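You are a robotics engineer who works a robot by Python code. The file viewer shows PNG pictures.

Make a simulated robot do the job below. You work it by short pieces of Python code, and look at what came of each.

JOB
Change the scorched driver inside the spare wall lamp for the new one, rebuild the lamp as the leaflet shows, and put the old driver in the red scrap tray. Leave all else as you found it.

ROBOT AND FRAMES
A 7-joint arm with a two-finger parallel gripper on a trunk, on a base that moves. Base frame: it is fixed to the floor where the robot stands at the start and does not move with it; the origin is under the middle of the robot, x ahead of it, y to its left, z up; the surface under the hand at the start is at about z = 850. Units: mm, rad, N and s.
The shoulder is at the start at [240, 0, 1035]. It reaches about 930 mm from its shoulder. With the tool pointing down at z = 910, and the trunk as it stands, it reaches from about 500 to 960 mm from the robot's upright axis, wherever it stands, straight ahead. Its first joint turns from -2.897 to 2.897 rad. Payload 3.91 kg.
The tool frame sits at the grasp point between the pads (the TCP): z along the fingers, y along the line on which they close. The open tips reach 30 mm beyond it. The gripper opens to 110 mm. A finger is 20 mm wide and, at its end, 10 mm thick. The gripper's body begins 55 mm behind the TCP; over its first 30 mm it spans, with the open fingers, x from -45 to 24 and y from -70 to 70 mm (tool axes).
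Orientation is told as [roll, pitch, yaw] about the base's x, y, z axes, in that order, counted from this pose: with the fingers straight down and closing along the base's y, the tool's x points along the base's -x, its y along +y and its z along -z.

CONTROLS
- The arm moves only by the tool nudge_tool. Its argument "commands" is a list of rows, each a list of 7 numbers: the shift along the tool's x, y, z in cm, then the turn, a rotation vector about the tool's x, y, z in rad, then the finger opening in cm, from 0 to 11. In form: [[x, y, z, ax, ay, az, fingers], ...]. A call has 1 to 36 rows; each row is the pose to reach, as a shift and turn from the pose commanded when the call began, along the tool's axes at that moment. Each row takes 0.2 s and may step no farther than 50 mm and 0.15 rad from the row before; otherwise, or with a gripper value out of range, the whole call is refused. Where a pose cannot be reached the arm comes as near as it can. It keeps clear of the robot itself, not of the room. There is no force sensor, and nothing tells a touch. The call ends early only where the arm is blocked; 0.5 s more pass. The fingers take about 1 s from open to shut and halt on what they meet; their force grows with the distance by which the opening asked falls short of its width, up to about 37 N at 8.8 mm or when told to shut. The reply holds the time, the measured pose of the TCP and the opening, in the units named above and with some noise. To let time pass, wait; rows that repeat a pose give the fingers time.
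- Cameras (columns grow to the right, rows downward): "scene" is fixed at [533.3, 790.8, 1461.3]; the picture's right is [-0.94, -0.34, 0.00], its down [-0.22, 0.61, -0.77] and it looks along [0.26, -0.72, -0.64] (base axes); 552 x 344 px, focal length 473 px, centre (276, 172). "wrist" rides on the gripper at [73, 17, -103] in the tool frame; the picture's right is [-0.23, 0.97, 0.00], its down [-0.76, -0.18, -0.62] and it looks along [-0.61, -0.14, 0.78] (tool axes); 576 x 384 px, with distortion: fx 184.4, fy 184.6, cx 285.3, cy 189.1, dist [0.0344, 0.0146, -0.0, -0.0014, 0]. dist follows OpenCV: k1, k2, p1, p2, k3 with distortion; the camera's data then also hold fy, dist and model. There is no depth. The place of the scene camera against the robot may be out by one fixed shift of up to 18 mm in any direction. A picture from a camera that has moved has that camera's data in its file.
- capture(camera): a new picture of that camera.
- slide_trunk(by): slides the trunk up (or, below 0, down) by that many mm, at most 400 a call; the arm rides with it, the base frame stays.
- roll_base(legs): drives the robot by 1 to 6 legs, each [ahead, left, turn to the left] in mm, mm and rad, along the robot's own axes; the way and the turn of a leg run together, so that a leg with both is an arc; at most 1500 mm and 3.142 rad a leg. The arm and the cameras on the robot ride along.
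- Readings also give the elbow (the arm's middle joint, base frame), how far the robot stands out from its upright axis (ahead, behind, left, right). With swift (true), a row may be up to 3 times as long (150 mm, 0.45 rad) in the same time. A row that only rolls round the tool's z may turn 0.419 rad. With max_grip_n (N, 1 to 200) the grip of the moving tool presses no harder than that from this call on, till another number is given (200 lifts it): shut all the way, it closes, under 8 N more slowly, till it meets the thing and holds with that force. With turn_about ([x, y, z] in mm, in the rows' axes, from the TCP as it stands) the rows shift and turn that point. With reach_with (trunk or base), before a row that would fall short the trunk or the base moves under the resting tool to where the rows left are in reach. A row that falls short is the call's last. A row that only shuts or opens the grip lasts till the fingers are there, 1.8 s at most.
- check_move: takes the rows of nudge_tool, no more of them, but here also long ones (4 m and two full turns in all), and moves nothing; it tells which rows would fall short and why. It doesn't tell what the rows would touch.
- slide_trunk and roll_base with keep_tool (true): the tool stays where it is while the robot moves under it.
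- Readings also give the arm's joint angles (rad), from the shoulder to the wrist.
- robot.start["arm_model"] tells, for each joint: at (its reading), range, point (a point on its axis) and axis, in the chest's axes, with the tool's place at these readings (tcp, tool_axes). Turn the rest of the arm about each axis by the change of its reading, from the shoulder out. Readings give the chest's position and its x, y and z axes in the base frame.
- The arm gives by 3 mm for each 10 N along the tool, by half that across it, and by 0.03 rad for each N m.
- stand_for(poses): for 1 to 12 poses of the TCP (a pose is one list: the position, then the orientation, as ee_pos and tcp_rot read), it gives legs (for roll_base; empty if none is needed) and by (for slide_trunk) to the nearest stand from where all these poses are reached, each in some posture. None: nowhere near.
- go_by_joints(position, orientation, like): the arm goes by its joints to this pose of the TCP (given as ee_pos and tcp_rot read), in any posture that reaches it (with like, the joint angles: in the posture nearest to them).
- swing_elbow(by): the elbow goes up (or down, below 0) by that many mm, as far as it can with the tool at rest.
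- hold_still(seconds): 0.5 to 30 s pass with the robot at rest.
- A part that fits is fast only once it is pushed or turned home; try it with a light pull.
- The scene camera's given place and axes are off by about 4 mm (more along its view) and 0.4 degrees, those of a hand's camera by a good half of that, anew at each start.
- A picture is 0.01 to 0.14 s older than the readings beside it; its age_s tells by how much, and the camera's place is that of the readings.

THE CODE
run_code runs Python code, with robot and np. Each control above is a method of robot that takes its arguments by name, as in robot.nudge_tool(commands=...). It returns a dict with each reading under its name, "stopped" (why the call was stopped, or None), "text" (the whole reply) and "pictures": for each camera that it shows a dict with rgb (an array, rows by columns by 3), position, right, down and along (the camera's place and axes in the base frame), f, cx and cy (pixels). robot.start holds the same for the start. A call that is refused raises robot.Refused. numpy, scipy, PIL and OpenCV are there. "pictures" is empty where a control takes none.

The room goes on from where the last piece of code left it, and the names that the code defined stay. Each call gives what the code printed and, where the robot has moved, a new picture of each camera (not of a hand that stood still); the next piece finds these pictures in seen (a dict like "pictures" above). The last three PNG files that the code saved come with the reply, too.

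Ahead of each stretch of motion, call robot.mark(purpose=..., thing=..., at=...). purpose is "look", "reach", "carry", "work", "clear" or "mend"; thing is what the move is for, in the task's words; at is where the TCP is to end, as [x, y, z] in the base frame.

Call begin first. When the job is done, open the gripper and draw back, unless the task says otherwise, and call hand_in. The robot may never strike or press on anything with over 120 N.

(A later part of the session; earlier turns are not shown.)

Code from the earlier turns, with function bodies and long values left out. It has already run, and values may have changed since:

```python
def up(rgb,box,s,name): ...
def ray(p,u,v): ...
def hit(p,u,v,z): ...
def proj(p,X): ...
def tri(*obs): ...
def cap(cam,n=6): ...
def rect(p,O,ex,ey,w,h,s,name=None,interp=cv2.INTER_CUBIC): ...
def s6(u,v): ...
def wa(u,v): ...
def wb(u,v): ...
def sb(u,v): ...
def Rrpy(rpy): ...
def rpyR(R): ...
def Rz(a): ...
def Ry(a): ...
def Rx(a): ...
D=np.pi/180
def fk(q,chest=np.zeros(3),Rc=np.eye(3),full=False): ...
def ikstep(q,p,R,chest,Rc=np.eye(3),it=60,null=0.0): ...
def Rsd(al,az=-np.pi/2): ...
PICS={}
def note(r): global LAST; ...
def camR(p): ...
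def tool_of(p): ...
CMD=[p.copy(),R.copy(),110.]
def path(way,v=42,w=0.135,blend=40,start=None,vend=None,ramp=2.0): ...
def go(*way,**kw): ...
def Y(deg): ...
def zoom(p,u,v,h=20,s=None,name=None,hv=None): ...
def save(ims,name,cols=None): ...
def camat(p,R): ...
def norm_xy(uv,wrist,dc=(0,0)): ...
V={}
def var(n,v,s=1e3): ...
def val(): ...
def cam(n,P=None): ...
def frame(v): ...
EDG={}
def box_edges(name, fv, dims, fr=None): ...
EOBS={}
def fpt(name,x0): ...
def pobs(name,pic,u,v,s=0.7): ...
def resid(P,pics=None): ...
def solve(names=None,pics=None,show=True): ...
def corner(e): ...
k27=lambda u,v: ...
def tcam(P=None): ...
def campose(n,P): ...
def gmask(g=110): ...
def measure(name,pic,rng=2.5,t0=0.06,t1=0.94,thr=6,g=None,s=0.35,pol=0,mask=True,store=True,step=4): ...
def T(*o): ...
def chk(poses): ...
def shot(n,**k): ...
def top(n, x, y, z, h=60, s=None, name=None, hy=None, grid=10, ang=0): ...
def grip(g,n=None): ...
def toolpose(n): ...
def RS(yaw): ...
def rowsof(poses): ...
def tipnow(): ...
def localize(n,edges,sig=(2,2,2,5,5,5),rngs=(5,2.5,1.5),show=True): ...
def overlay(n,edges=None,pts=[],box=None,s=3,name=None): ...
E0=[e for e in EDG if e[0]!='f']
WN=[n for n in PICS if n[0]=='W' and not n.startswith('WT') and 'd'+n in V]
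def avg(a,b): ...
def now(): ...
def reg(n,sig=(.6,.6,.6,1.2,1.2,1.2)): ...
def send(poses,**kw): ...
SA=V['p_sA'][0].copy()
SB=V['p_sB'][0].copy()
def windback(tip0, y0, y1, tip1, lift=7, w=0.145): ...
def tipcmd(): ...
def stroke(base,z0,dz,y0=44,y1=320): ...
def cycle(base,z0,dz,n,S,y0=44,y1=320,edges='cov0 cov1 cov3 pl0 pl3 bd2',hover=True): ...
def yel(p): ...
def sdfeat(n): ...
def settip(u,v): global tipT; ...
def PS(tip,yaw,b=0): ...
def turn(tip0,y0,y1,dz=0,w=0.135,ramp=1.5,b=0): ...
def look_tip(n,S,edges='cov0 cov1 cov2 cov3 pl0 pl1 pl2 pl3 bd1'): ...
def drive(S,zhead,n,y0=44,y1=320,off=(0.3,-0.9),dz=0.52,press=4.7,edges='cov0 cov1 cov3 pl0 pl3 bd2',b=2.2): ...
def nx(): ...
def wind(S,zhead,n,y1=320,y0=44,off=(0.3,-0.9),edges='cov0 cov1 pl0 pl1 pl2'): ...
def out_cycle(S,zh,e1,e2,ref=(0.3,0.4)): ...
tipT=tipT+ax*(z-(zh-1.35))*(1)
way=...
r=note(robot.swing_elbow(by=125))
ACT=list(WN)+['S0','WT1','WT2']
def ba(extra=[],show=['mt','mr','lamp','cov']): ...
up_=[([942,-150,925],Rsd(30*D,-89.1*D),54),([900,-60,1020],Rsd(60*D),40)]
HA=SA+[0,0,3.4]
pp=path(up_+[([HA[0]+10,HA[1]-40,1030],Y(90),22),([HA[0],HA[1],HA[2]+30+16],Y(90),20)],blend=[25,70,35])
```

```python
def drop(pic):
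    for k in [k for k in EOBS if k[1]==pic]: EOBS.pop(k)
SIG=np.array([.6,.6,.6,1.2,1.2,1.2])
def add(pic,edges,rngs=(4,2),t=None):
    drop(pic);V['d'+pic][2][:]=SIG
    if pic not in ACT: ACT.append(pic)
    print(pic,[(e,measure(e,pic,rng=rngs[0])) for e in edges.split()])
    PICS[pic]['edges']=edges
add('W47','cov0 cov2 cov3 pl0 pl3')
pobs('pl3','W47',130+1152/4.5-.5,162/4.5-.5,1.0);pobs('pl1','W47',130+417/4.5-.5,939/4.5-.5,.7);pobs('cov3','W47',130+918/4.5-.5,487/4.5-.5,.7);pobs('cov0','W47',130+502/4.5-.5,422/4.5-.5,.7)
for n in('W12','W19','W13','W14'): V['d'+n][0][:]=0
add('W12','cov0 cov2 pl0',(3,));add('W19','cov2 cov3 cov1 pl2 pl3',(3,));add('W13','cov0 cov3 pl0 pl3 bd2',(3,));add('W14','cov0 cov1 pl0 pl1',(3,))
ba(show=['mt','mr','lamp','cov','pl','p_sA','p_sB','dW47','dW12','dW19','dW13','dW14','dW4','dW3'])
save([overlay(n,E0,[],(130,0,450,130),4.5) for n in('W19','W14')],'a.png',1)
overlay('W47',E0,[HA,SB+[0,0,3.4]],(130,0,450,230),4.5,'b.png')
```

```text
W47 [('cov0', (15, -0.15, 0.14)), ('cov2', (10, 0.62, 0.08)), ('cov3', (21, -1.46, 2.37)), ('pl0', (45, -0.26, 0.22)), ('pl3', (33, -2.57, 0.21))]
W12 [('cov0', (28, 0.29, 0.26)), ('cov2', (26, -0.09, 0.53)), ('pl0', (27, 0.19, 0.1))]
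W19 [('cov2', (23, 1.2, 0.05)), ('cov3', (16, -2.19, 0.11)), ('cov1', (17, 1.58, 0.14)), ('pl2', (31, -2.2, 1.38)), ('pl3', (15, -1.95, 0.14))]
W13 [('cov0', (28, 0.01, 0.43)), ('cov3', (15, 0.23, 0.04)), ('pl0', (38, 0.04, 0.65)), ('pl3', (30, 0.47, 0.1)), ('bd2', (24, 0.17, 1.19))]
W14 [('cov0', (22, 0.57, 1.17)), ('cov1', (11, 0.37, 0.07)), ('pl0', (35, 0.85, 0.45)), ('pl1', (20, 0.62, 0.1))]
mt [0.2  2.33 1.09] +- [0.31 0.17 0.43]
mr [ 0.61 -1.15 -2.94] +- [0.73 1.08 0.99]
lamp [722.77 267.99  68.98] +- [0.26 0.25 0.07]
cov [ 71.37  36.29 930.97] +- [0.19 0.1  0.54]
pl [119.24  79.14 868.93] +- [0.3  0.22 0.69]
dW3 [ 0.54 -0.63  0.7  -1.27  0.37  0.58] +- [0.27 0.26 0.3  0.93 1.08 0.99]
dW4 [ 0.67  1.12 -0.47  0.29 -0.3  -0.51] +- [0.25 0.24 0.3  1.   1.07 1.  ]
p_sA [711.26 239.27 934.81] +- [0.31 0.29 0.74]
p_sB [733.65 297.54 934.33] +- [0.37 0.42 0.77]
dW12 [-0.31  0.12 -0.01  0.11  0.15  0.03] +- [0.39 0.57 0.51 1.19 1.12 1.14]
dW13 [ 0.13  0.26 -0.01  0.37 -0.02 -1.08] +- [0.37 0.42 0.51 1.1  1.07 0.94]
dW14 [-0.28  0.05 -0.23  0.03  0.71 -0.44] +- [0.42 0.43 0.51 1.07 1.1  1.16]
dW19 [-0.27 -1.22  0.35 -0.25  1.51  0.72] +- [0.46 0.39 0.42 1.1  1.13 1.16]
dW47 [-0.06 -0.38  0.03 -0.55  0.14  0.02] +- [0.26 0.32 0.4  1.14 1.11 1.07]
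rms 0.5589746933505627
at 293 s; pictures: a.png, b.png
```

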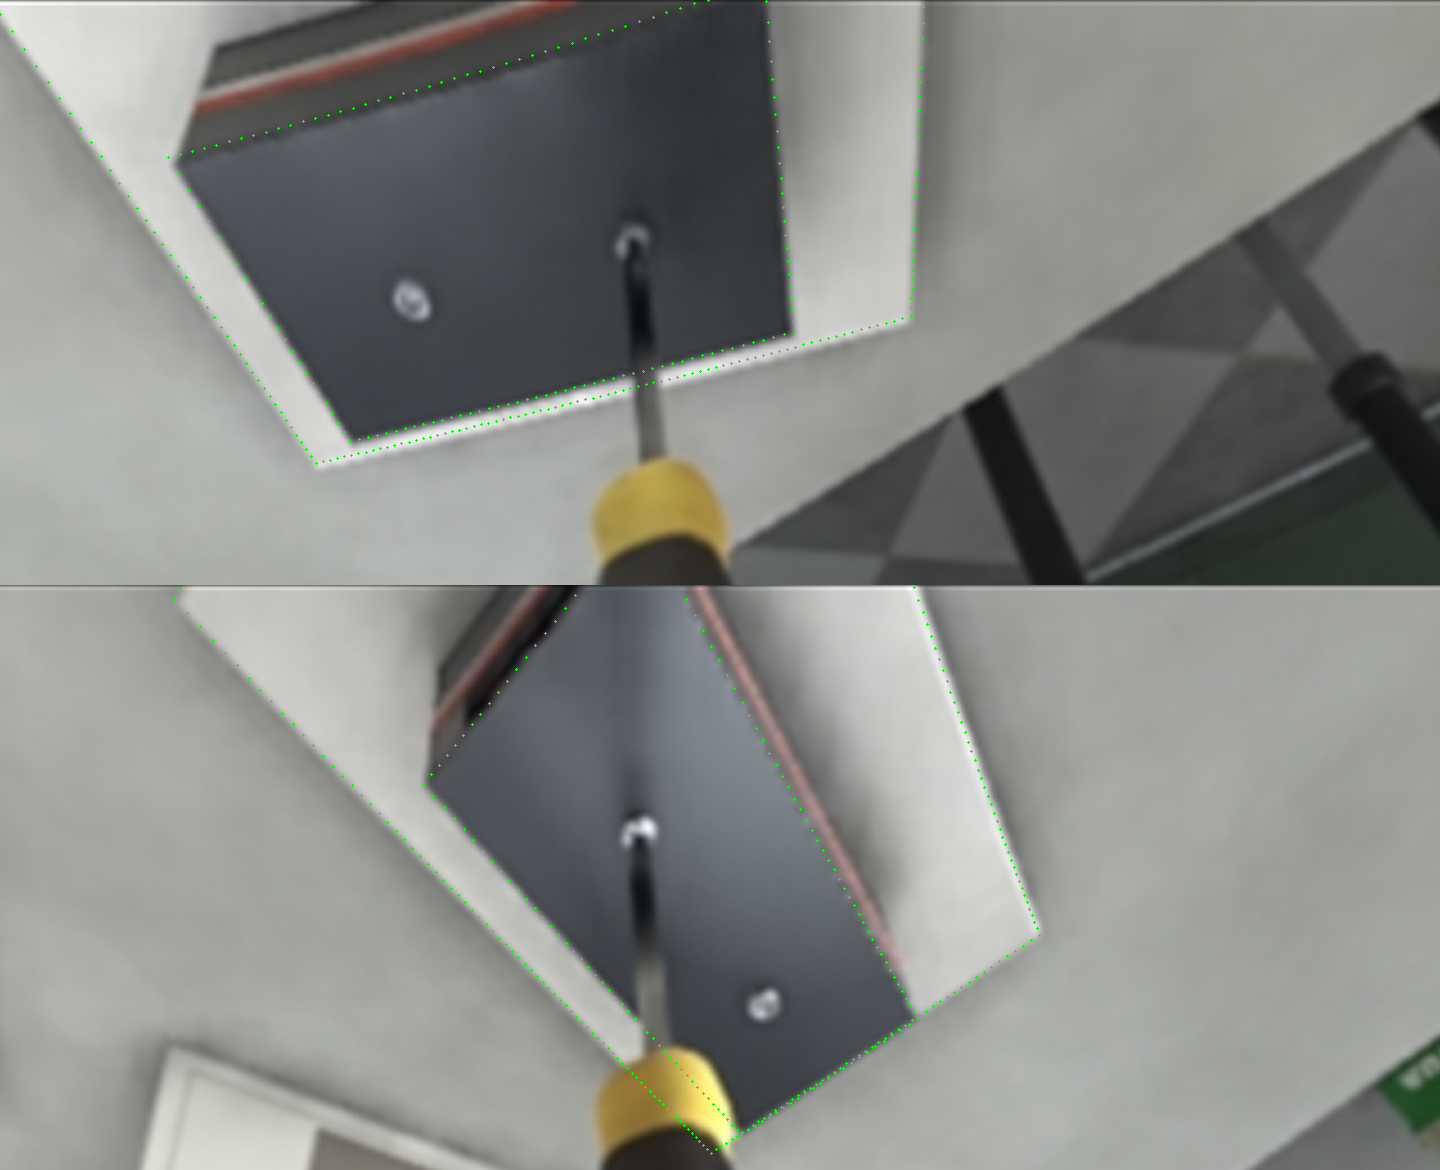

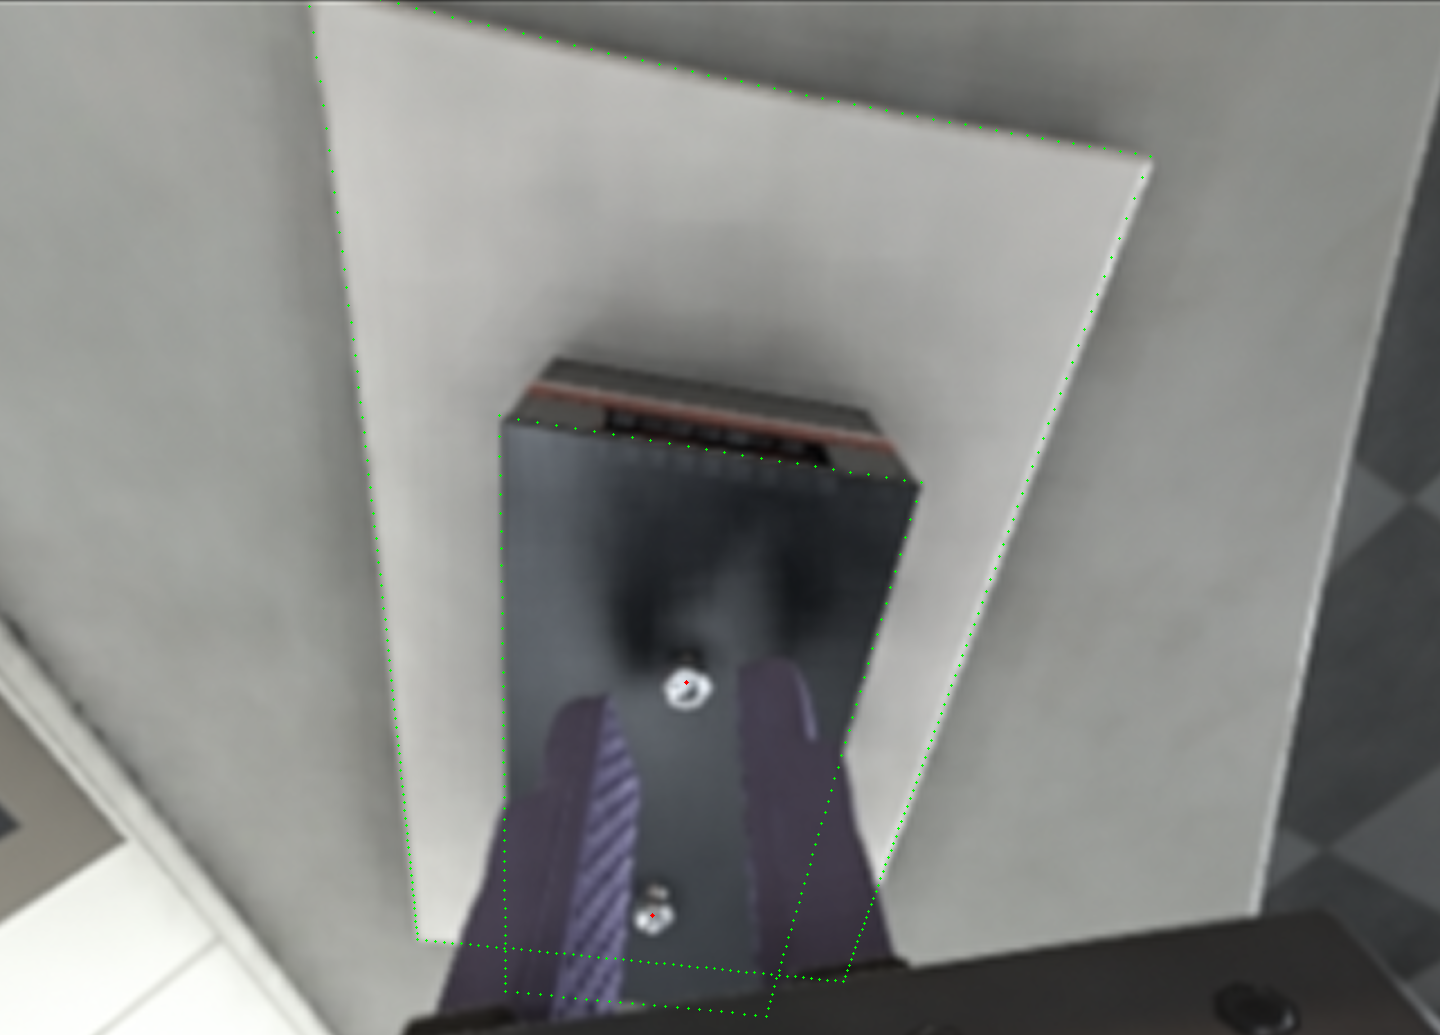

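```python
def eres(pics=None,thr=0.0):
    P=val();out=[]
    for (name,pic),(xy,s) in EOBS.items():
        if pic not in (pics or ACT): continue
        t,R=campose(pic,P);a,b=EDG[name](P);n=np.cross(R.T@(a-t),R.T@(b-t));n/=np.hypot(n[0],n[1])
        r=(xy@n[:2]+n[2])*(184.5 if pic[0]=='W' else 472.6)
        if np.sqrt((r**2).mean())>thr: out.append((name,pic,round(float(r.mean()),2),round(float(r.std()),2)))
    return out
for pic in('W47','W12','W19','W13','W14'):
    for e in PICS[pic]['edges'].split(): measure(e,pic,rng=1.5)
ba(show=False);bad=eres(thr=0.45);print(bad)
for b in bad: EOBS.pop(b[:2])
ba(show=['mt','mr','lamp','cov','pl','bd','p_sA','p_sB','p_hA','p_hB','dW47','fing']);print(eres(thr=0.3))
zoom(PICS['W47'],282,152,14,30,'a.png')
print(toolpose('W47')[0],hit(cam('W47'),282.3,152.7,938.2))
```

```text
[('fLt', 'WT1', -0.41, 0.4), ('cov3', 'W47', -0.0, 0.67), ('cov0', 'W14', -0.09, 0.55)]
mt [0.23 2.41 1.04] +- [0.32 0.18 0.44]
mr [ 0.67 -0.72 -2.8 ] +- [0.74 1.09 1.  ]
lamp [722.67 268.04  68.97] +- [0.26 0.25 0.07]
cov [ 71.32  36.25 931.04] +- [0.2  0.1  0.55]
pl [119.23  79.2  869.04] +- [0.31 0.22 0.7 ]
bd [230.01 179.79 857.68] +- [0.61 0.37 0.7 ]
p_sA [711.18 239.32 934.83] +- [0.31 0.29 0.74]
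p_sB [733.57 297.58 934.37] +- [0.37 0.42 0.77]
fing [55.77  9.78 29.7 ] +- [0.19 0.16 0.36]
p_hA [ 772.14 -329.18  877.52] +- [0.77 1.23 1.  ]
p_hB [ 771.09 -288.6   877.61] +- [0.67 0.75 0.86]
dW47 [-0.17 -0.36 -0.14  0.   -0.4   0.13] +- [0.26 0.34 0.4  1.15 1.12 1.07]
rms 0.2472223756936524
[('cov2', 'W0', -0.0, 0.39), ('cov0', 'W3', 0.08, 0.33), ('pl2', 'W19', 0.32, 0.05), ('pl0', 'W14', 0.04, 0.38)]
[711.21 239.21 983.6 ] [711.14 239.93 938.2 ]
at 293 s; pictures: a.png
```

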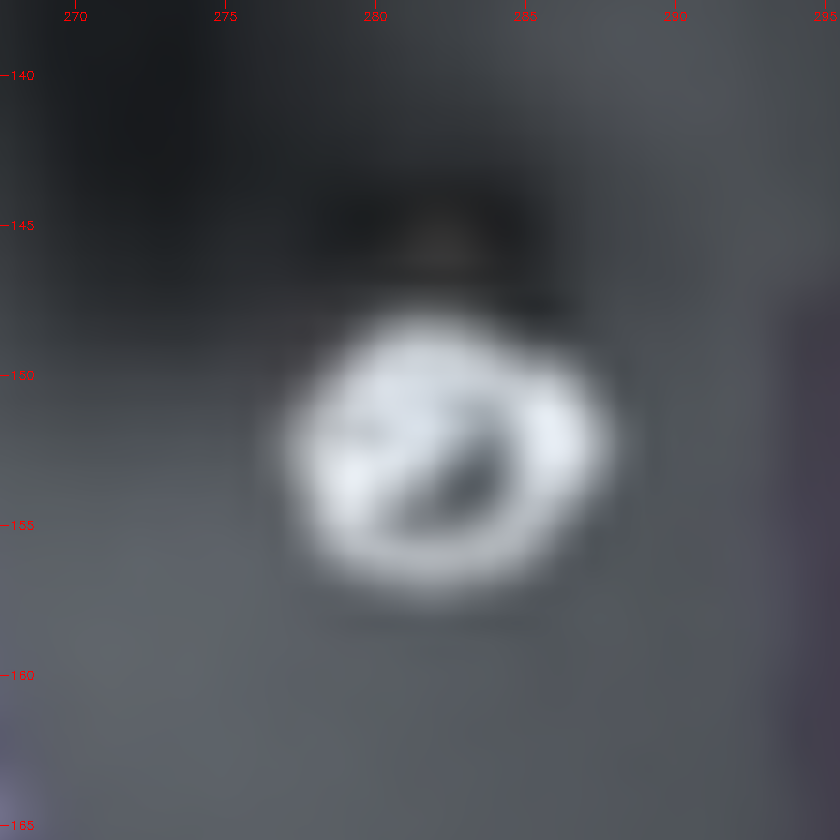

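```python
SA=V['p_sA'][0].copy();SB=V['p_sB'][0].copy();ZC=V['cov'][0][2]
c=CMD[0].copy()
go(([c[0],c[1]+0.3,962.5],None,15),v=9)
w=shot('48')
grip(0,15)
w=shot('49')
robot.mark(purpose='carry',thing='first cover screw to its rack',at=[772,-329,910])
go(([c[0],c[1]+0.3,985],None,0),v=7)
w=shot('50')
save([zoom(PICS[n],283,158,22,12) for n in('W48','W49','W50')]+[zoom(PICS[n],290,172,22,12) for n in('S48','S49','S50')],'a.png',3)
```

```text
t 294.5 ee [710.4, 240.2, 963.1] rot [-0.002, -0.001, 1.572] grip 19.3 q [-1.691, 1.798, 1.663, 2.14, 1.429, 1.372, 1.147] stopped None
 tcp [710.92 240.07 962.93] err [-0.38  0.99  0.43] rot err mrad [ 1.66 -0.46  0.9 ] elbow [372.5, 352.8, 1234.1]
t 295.5 ee [710.9, 240.2, 963.1] rot [-0.003, -0.001, 1.572] grip 8.2 q [-1.691, 1.798, 1.663, 2.138, 1.429, 1.372, 1.147] stopped None
 tcp [711.44 240.09 962.95] err [0.14 1.   0.45] rot err mrad [ 1.79 -1.59  0.8 ] elbow [371.2, 351.5, 1233.9]
t 296.9 ee [708.9, 240.3, 986.5] rot [-0.002, -0.001, 1.572] grip 8.1 q [-1.702, 1.824, 1.613, 2.135, 1.381, 1.4, 1.159] stopped None
 tcp [709.99 240.24 985.62] err [-1.32  1.16  0.62] rot err mrad [ 1.29 -1.66  1.02] elbow [366.5, 348.4, 1245.0]
at 297 s; pictures: scene, wrist, a.png
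```

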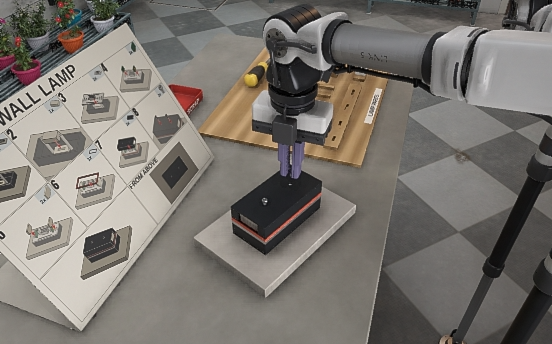

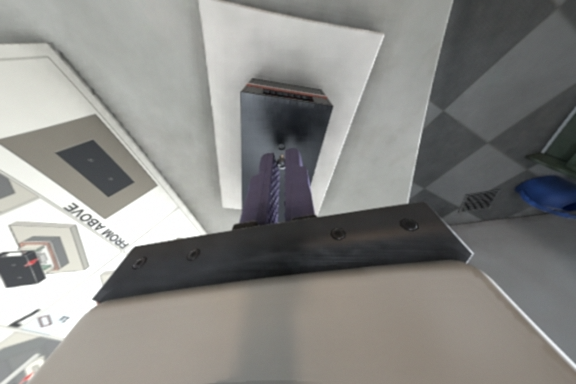

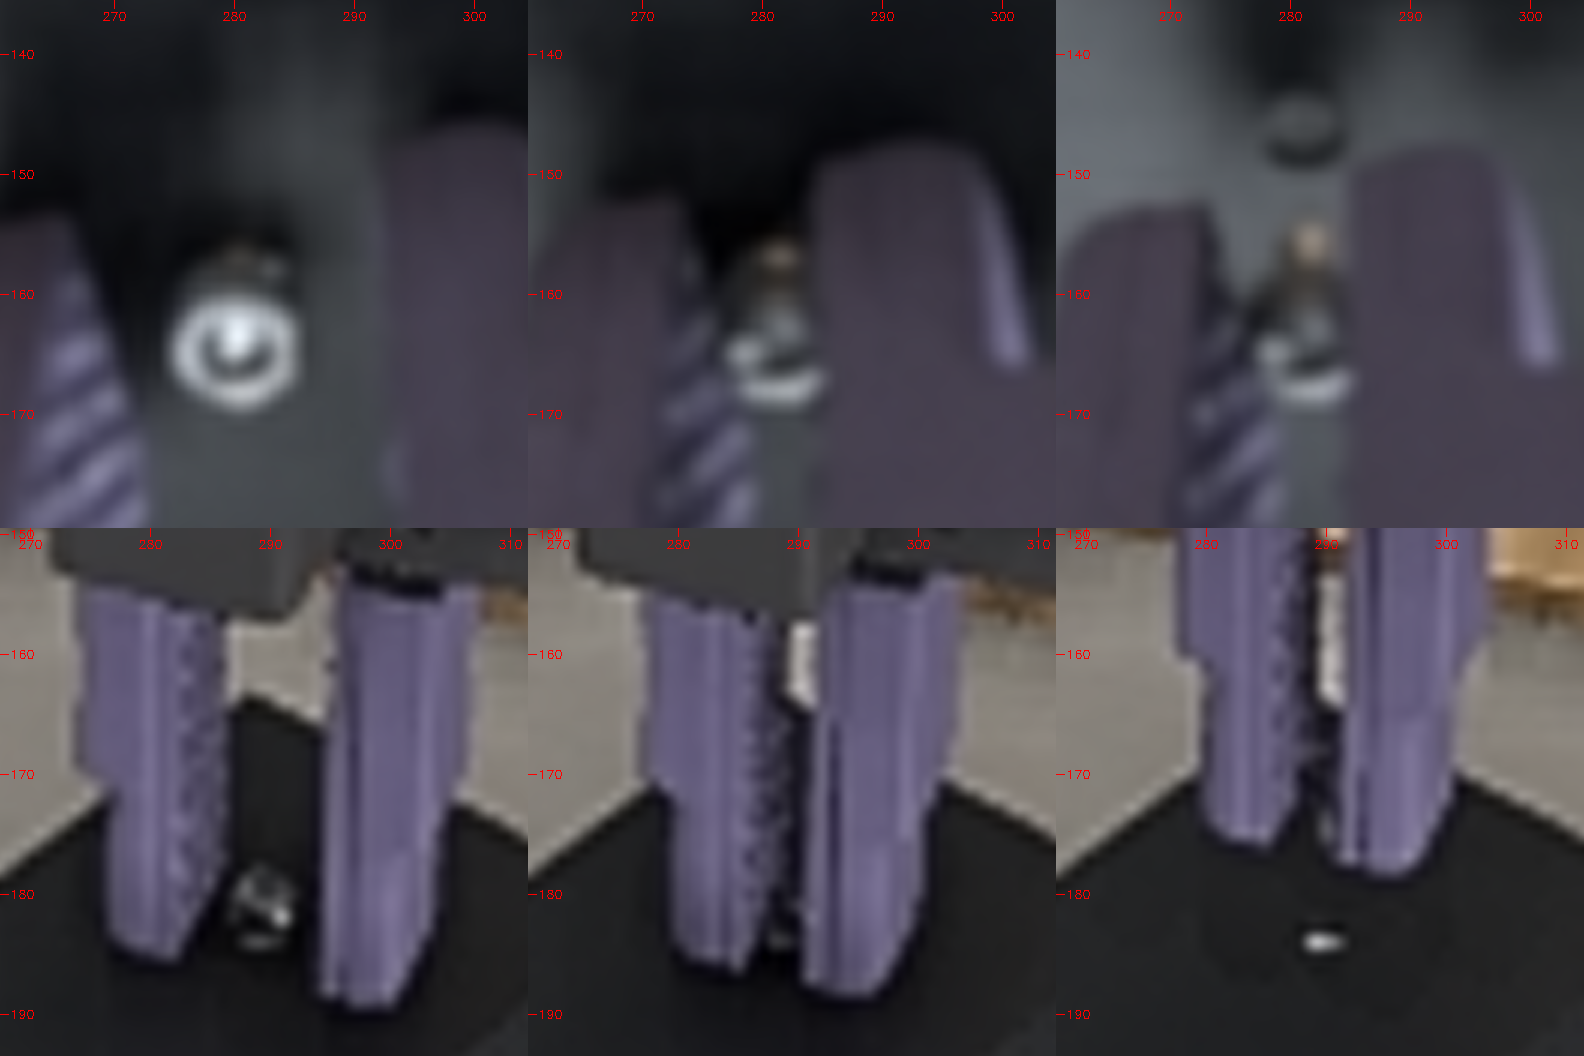

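```python
_path=path
def path(way,**kw):
    out=_path(way,**kw);g0=(kw.get('start') or CMD)[2];res=[];cur=g0;gf=out[-1][2]
    for p,R,g in out:   # openings change in steps of at least 4 mm
        if abs(g-cur)>=4 and (abs(gf-g)>=4 or g==gf): cur=g
        elif abs(g-cur)>=4: cur=gf
        res.append((p,R,cur))
    res[-1]=(res[-1][0],res[-1][1],gf)
    return res
def thit(u,v,z):
    o,d=ray(tcam(),u,v);return o+d*(z-o[2])/d[2]
print(thit(281.5,164.4,24.7),thit(281.7,155.5,35.7),thit(280.2,164.7,24.7))
hA=V['p_hA'][0].copy();hB=V['p_hB'][0].copy()
go(([715,225,1010],None,0),([hA[0]-2,hA[1]+25,990],Y(90),0),([hA[0],hA[1],hA[2]+36+8],Y(90),0),blend=[25,45])
w=shot('51')
overlay('W51',E0,[hA,hB],(100,0,500,230),3.6,'a.png')
zoom(PICS['W51'],283,158,22,18,'b.png');print(proj(w,[hA,hB]))
```

```text
[-0.03 -0.09 24.7 ] [ 1.83  0.35 35.7 ] [-0.06 -1.16 24.7 ]
t 300.8 ee [770.8, -327.1, 923.9] rot [0.0, 0.002, 1.57] grip 8.1 q [-0.157, 1.763, 1.799, 1.772, 1.424, 1.311, -0.003] stopped None
 tcp [ 770.9  -327.95  923.94] err [-1.24  1.23  2.42] rot err mrad [-2.44  0.2  -0.61] elbow [735.5, 22.3, 1215.2]
[[280.32 150.67]
 [291.03 186.23]]
at 301 s; pictures: scene, wrist, a.png, b.png
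```

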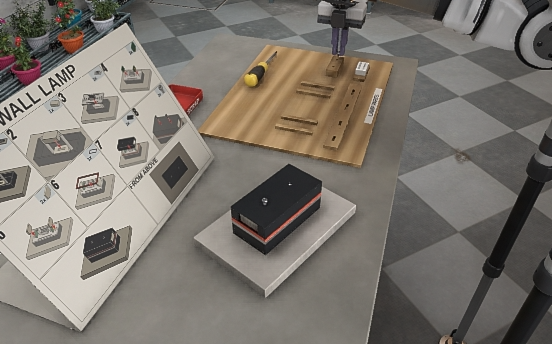

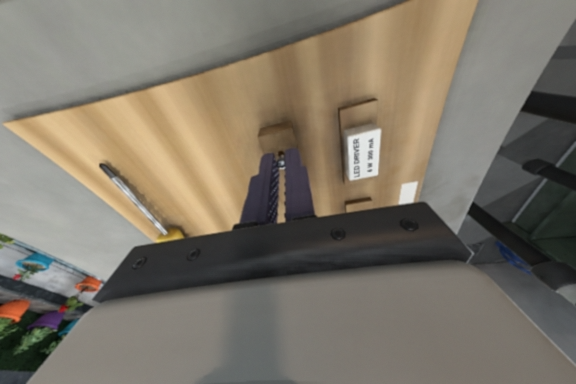

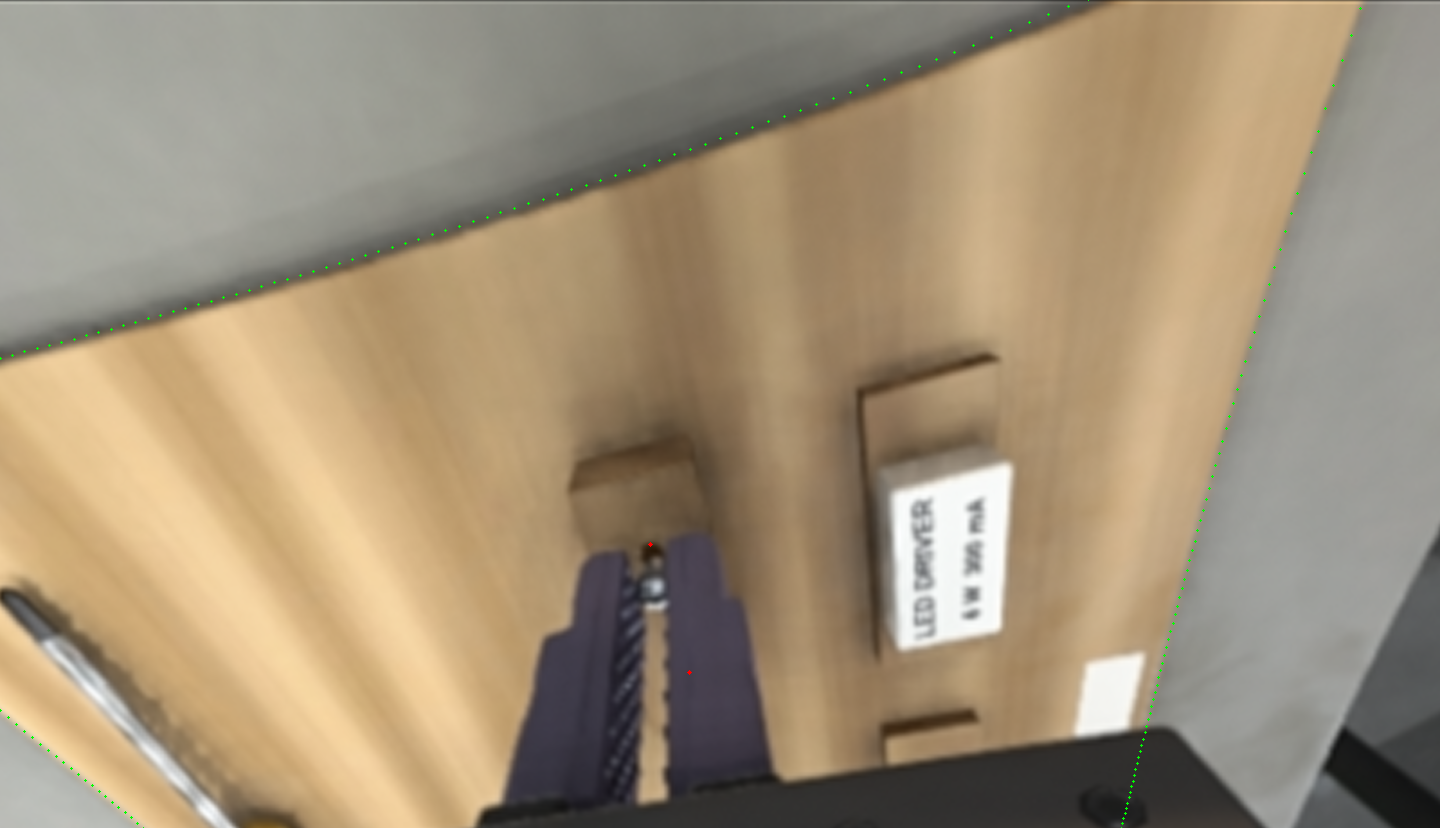

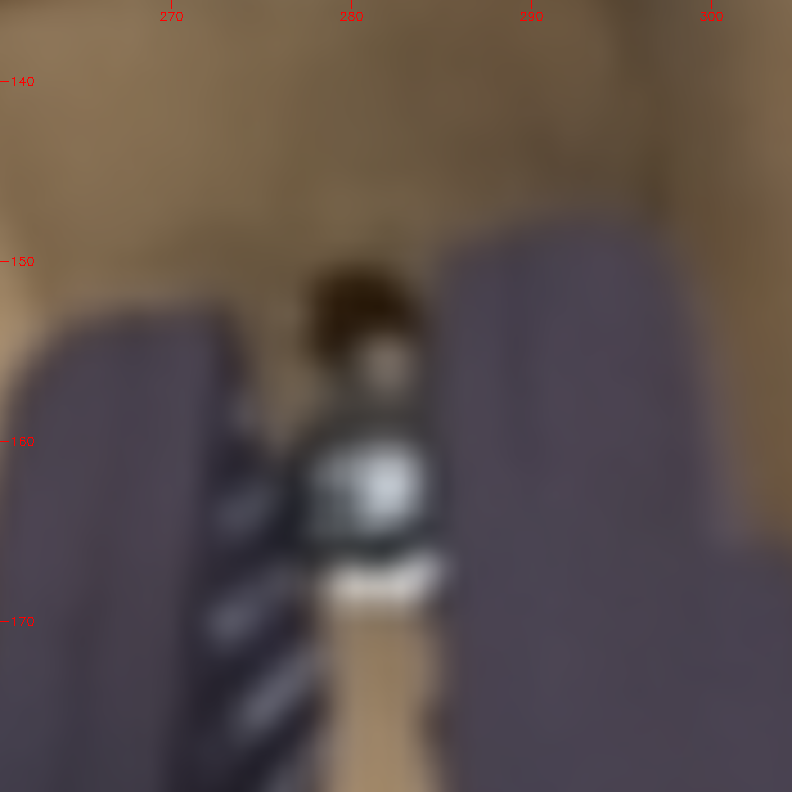

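```python
ACT.append('W51')
pobs('hA','W51',280.7,153.2,.4)
print(measure('bd3','W51',rng=4,pol=-1,store=False),measure('bd3','W51',rng=4,pol=1,store=False),measure('bd2','W51',rng=3),measure('bd0','W51',rng=3))
zoom(PICS['W51'],14,124,14,20,'b.png')
measure('bd3','W51',rng=4)
ba(show=['mt','mr','brd','bd','p_hA','p_hB','dW51','dW5','dW6','dW7']);print(eres(thr=0.3))
t,R=toolpose('W51');print(t,R.T@(V['p_hA'][0]-t),t-CMD[0],proj(cam('W51'),V['p_hA'][0]))
```

```text
(96, -2.25, 0.54) (60, 3.71, 0.72) (43, -0.71, 0.15) (35, -0.06, 0.11)
mt [0.29 2.34 0.87] +- [0.3  0.17 0.41]
mr [ 0.42 -0.99 -3.33] +- [0.71 1.   0.91]
brd [ 808.43 -166.38   91.47] +- [0.28 0.37 0.06]
bd [229.63 179.52 858.03] +- [0.3  0.31 0.49]
dW5 [-0.32  0.23 -0.04 -0.2   0.03 -0.67] +- [0.37 0.45 0.41 1.06 1.08 0.99]
p_hA [ 772.29 -327.56  878.42] +- [0.47 0.6  0.62]
p_hB [ 771.16 -288.15  877.93] +- [0.62 0.71 0.83]
dW6 [-0.3   0.36 -0.52  0.59  0.03 -0.51] +- [0.38 0.48 0.42 1.11 1.1  1.06]
dW7 [ 0.01  0.12 -0.31  0.37 -0.05 -0.02] +- [0.39 0.52 0.42 1.12 1.13 1.11]
dW51 [-0.11 -0.46  0.24 -0.15  0.13  0.78] +- [0.39 0.52 0.36 1.15 1.08 0.96]
rms 0.24027860215153557
[('cov2', 'W0', 0.01, 0.39), ('cov0', 'W3', 0.08, 0.33), ('pl2', 'W19', 0.32, 0.05), ('pl0', 'W14', 0.03, 0.38)]
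[ 770.78 -328.41  924.18] [-0.97 -1.52 45.76] [-1.35  0.77  2.66] [[280.57 153.1 ]]
at 301 s; pictures: b.png
```

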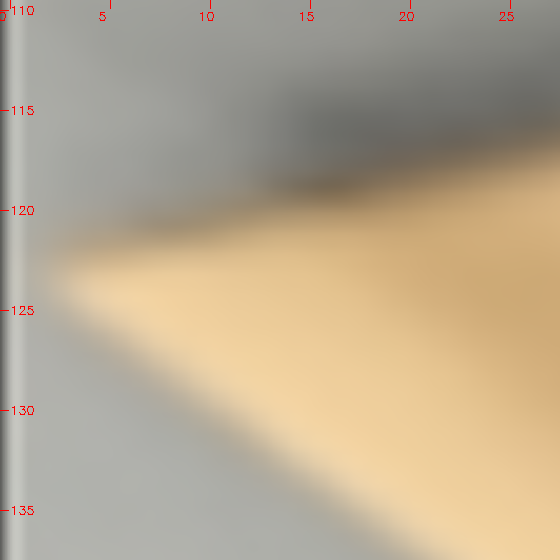

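```python
hA=V['p_hA'][0].copy();hB=V['p_hB'][0].copy()
def rel(d,R=None,g=None): return (CMD[0]+np.array(d,float),R,g)
go(rel([1.3,0.9,-3]),rel([1.3,0.9,-8.3]),v=5,blend=1)
w=shot('52')
t,R=localize('W52',['bd3','bd2','bd0'],sig=SIG,rngs=(3,1.5));print(t,hA-t)
zoom(PICS['W52'],283,158,16,24,'b.png');print(proj(cam('W52'),[hA]))
```

```text
t 302.2 ee [773.2, -326.8, 914.9] rot [0.0, 0.002, 1.57] grip 8.1 q [-0.157, 1.751, 1.813, 1.766, 1.438, 1.299, 0.002] stopped None
 tcp [ 773.35 -326.52  913.96] err [-0.08  1.76  0.74] rot err mrad [-2.34 -0.25  0.57] elbow [738.9, 22.3, 1213.4]
W52 [-0.31 -0.53  0.37 -0.19  0.14  0.31] [('bd3', (99, 0.02, 0.27)), ('bd2', (45, -0.05, 0.13)), ('bd0', (34, -0.01, 0.07))] rms 0.12
[ 773.05 -327.05  914.33] [ -0.75  -0.51 -35.91]
[[282.58 156.66]]
at 302 s; pictures: scene, wrist, b.png
```

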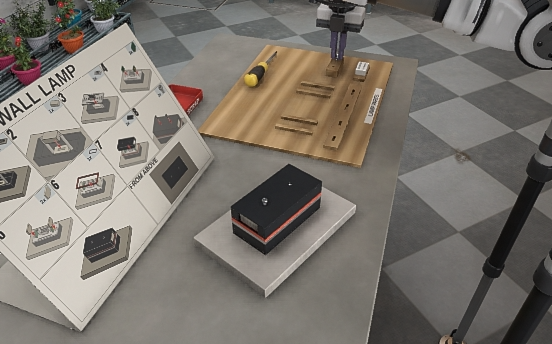

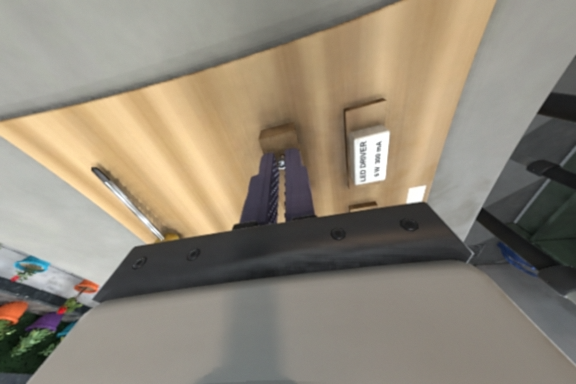

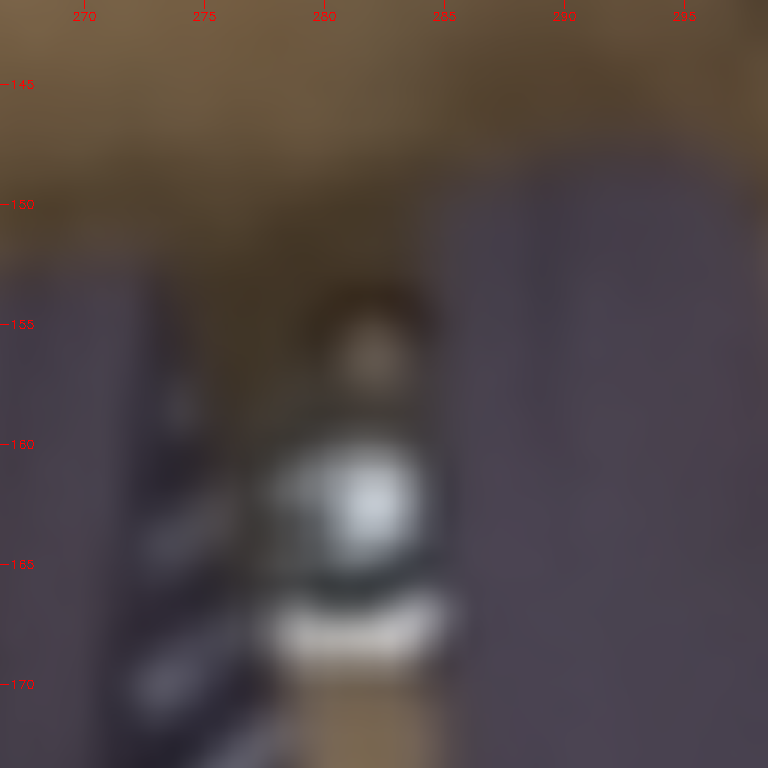

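```python
go(rel([-0.3,-0.2,-5.0]),v=3)
w=shot('53')
t,R=localize('W53',['bd3','bd2','bd0'],sig=SIG,rngs=(3,1.5));print(t,hA-t)
save([zoom(PICS[n],283,158,16,20) for n in('W52','W53')],'b.png')
```

```text
t 303.2 ee [772.1, -326.6, 909.5] rot [0.0, 0.002, 1.57] grip 8.1 q [-0.155, 1.744, 1.82, 1.765, 1.447, 1.293, -0.002] stopped None
 tcp [ 772.93 -326.87  909.57] err [-0.21  1.61  1.35] rot err mrad [-2.21 -0.42 -0.2 ] elbow [738.0, 19.8, 1208.1]
W53 [-0.2  -0.18 -0.2  -0.08  0.27  0.74] [('bd3', (101, 0.07, 0.28)), ('bd2', (45, -0.04, 0.14)), ('bd0', (34, 0.01, 0.07))] rms 0.12
[ 772.72 -327.05  909.37] [ -0.43  -0.51 -30.95]
at 303 s; pictures: scene, wrist, b.png
```

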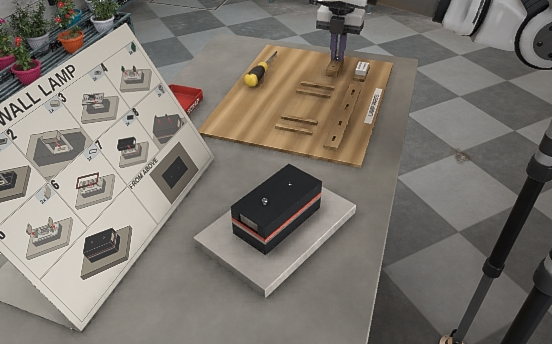

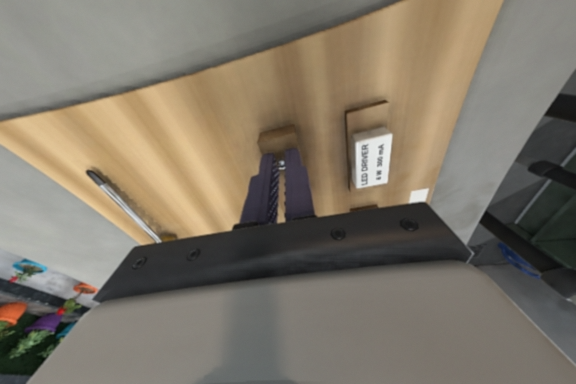

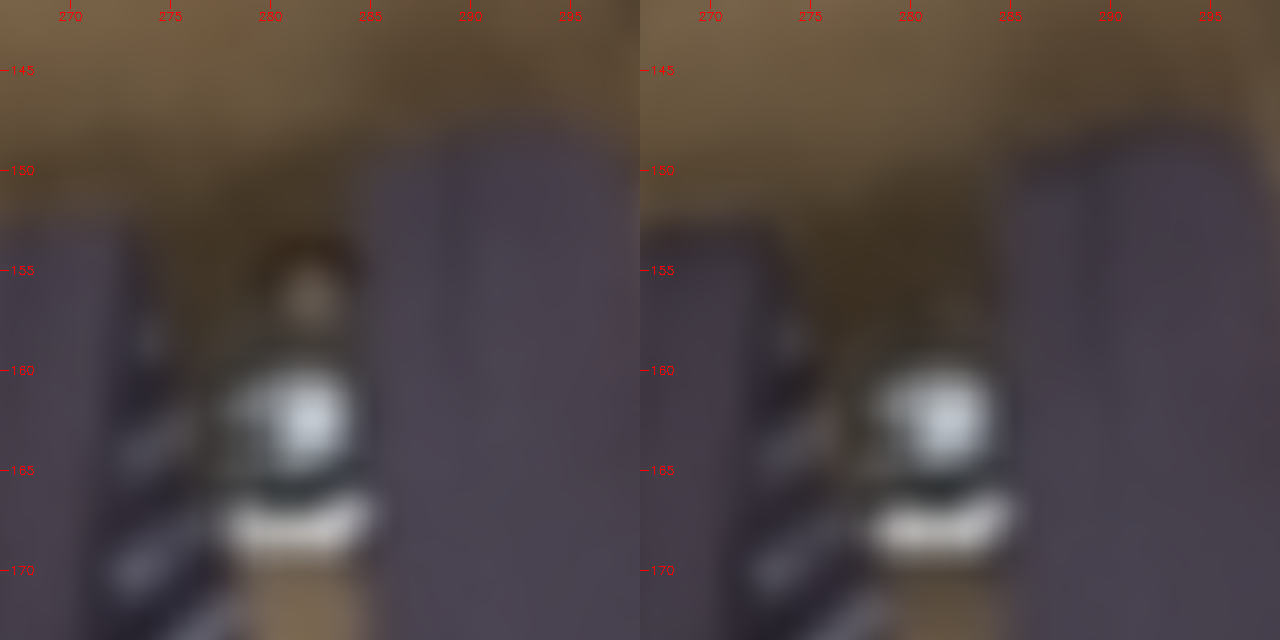

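```python
RACKA=(CMD[0].copy(),CMD[1].copy())
robot.mark(purpose='clear',thing='first cover screw',at=[773,-327,940])
grip(18)
w=shot('54')
HB=SB+[0,0,3.6]
robot.mark(purpose='reach',thing='second cover screw',at=[float(HB[0]),float(HB[1]),962])
go(rel([0,0,60],None,18),([HB[0]+8,HB[1]-60,1015],Y(90),18),([HB[0],HB[1]-0.5,HB[2]+30+10],Y(90),18),blend=[30,35])
w=shot('55')
t,R=localize('W55','cov0 cov2 cov3 pl0 pl3'.split(),sig=SIG,rngs=(2.5,1.5));print(t,HB-t,proj(cam('W55'),[HB]))
save([zoom(PICS[n],283,158,16,20) for n in('W54','W55')]+[zoom(PICS['S55'],336,66,16,20)],'b.png',2)
```

```text
t 304.0 ee [772.1, -326.6, 909.4] rot [0.0, 0.002, 1.57] grip 18.0 q [-0.155, 1.744, 1.82, 1.765, 1.447, 1.293, -0.002] stopped None
 tcp [ 772.93 -326.87  909.52] err [-0.21  1.61  1.3 ] rot err mrad [-2.21 -0.42 -0.2 ] elbow [738.0, 19.8, 1208.1]
t 308.2 ee [730.7, 297.2, 977.7] rot [0.0, 0.004, 1.57] grip 18.0 q [-1.682, 1.768, 1.63, 1.953, 1.405, 1.44, 1.318] stopped None
 tcp [731.13 298.06 978.03] err [-2.44  0.98  0.06] rot err mrad [-3.61  0.07  1.11] elbow [373.4, 355.3, 1223.8]
W55 [ 0.22 -0.08  0.14 -0.03 -0.31  0.05] [('cov0', (41, 0.01, 0.2)), ('cov2', (39, -0.05, 0.15)), ('cov3', None), ('pl0', (42, -0.04, 0.16)), ('pl3', None)] rms 0.16
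[731.35 297.98 978.17] [  2.22  -0.4  -40.2 ] [[279.32 155.07]]
at 308 s; pictures: scene, wrist, b.png
```

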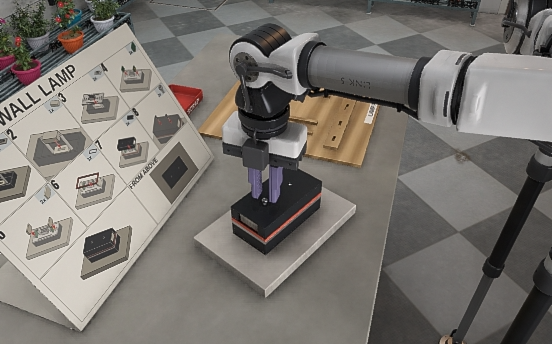

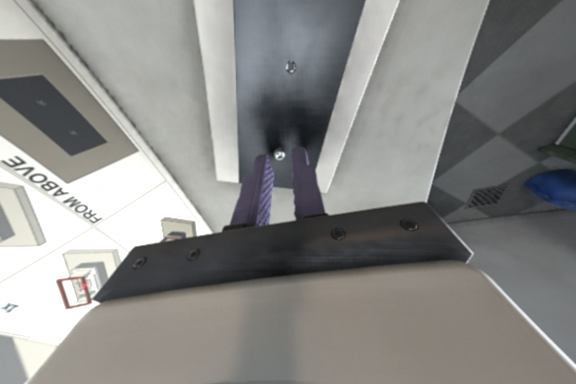

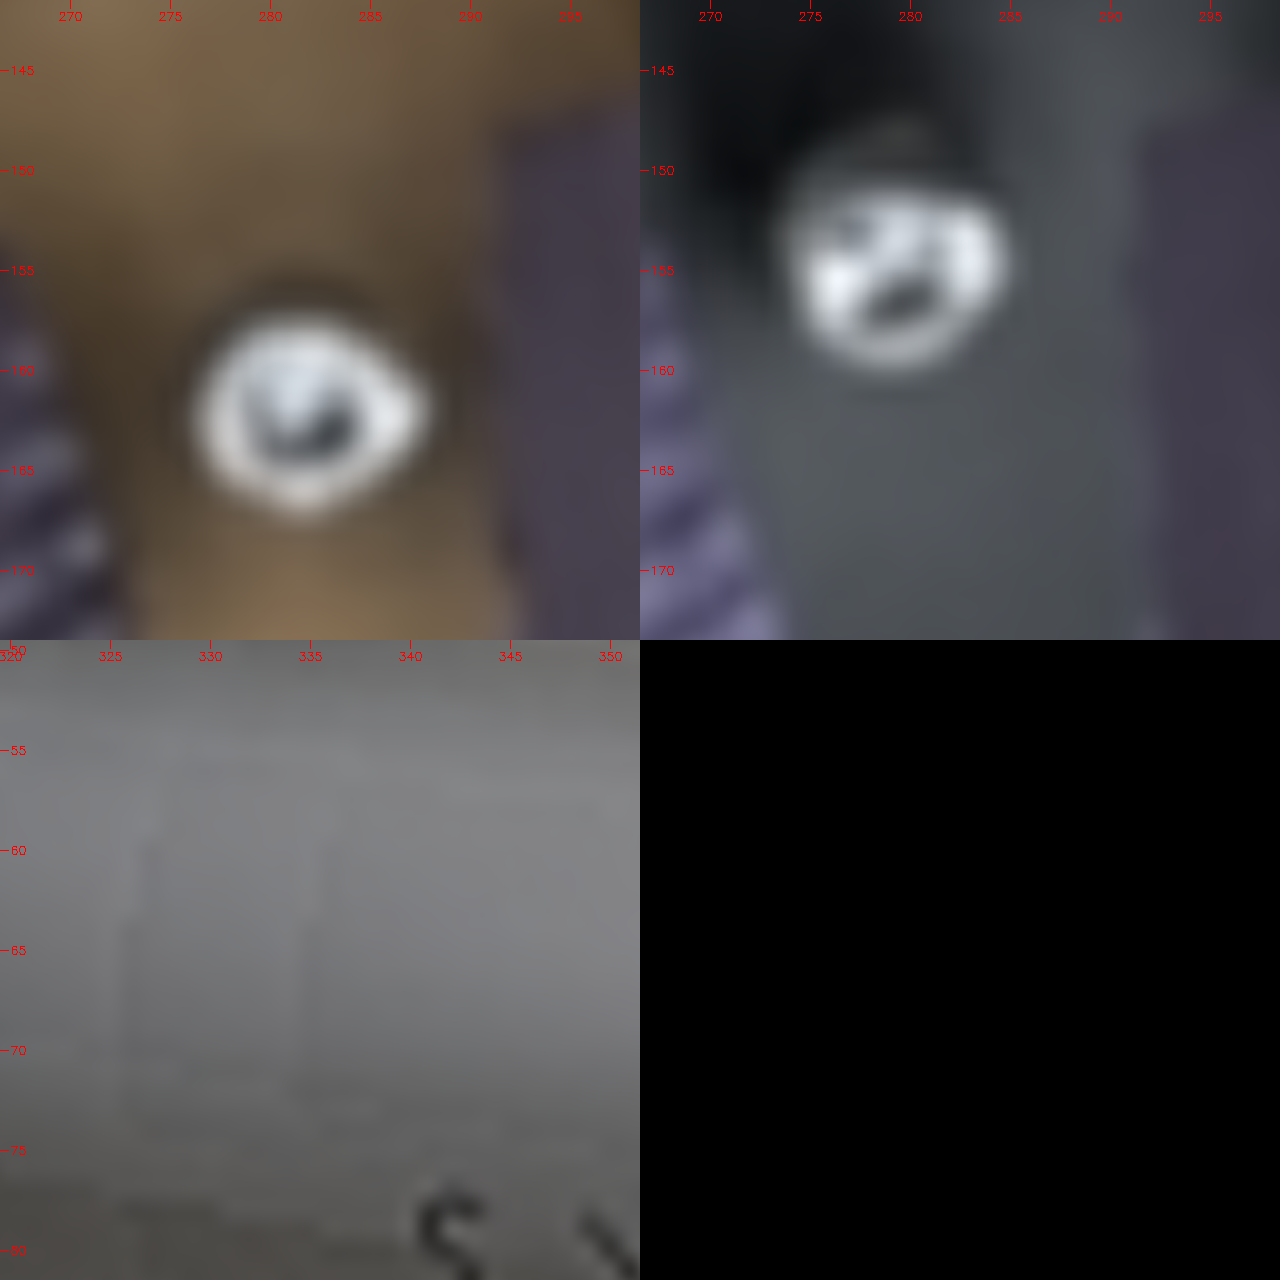

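```python
go(rel([1.4,-0.5,-6]),rel([1.4,-0.5,-15.3]),v=7,blend=2)
w=shot('56')
t,R=localize('W56','cov0 cov2 pl0'.split(),sig=SIG,rngs=(2.5,1.5));print(t,HB-t)
assert np.abs((HB-t)[:2]).max()<1.6
grip(0,15)
robot.mark(purpose='carry',thing='second cover screw to its rack',at=[771,-288,910])
go(rel([0,0,22]),v=7)
w=shot('57')
save([zoom(PICS[n],283,158,22,12) for n in('W56','W57')]+[zoom(PICS[n],265,190,22,12) for n in('S56','S57')],'a.png',2)
```

```text
t 309.3 ee [733.7, 297.9, 962.8] rot [0.0, 0.002, 1.57] grip 18.0 q [-1.669, 1.751, 1.66, 1.948, 1.433, 1.422, 1.309] stopped None
 tcp [734.55 297.43 963.34] err [-0.43  0.85  0.67] rot err mrad [-2.68 -0.95 -0.37] elbow [383.2, 358.0, 1217.0]
W56 [ 0.24 -0.09 -0.5   0.19  0.05  0.47] [('cov0', (40, 0.01, 0.15)), ('cov2', (43, 0.02, 0.18)), ('pl0', (44, 0.08, 0.18))] rms 0.15
[734.79 297.34 962.85] [ -1.22   0.24 -24.87]
t 310.5 ee [733.7, 298.2, 963.4] rot [0.002, 0.002, 1.57] grip 8.4 q [-1.67, 1.751, 1.66, 1.95, 1.435, 1.421, 1.309] stopped None
 tcp [734.27 297.8  963.48] err [-0.7   1.23  0.81] rot err mrad [-2.16  0.37  0.94] elbow [383.2, 358.0, 1217.0]
t 312.5 ee [733.8, 298.2, 983.8] rot [0.0, 0.002, 1.57] grip 8.4 q [-1.676, 1.777, 1.621, 1.946, 1.395, 1.447, 1.316] stopped None
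 tcp [733.85 297.65 983.83] err [-1.13  1.08 -0.84] rot err mrad [-2.56  0.47  0.38] elbow [377.7, 355.8, 1226.3]
at 313 s; pictures: scene, wrist, a.png
```

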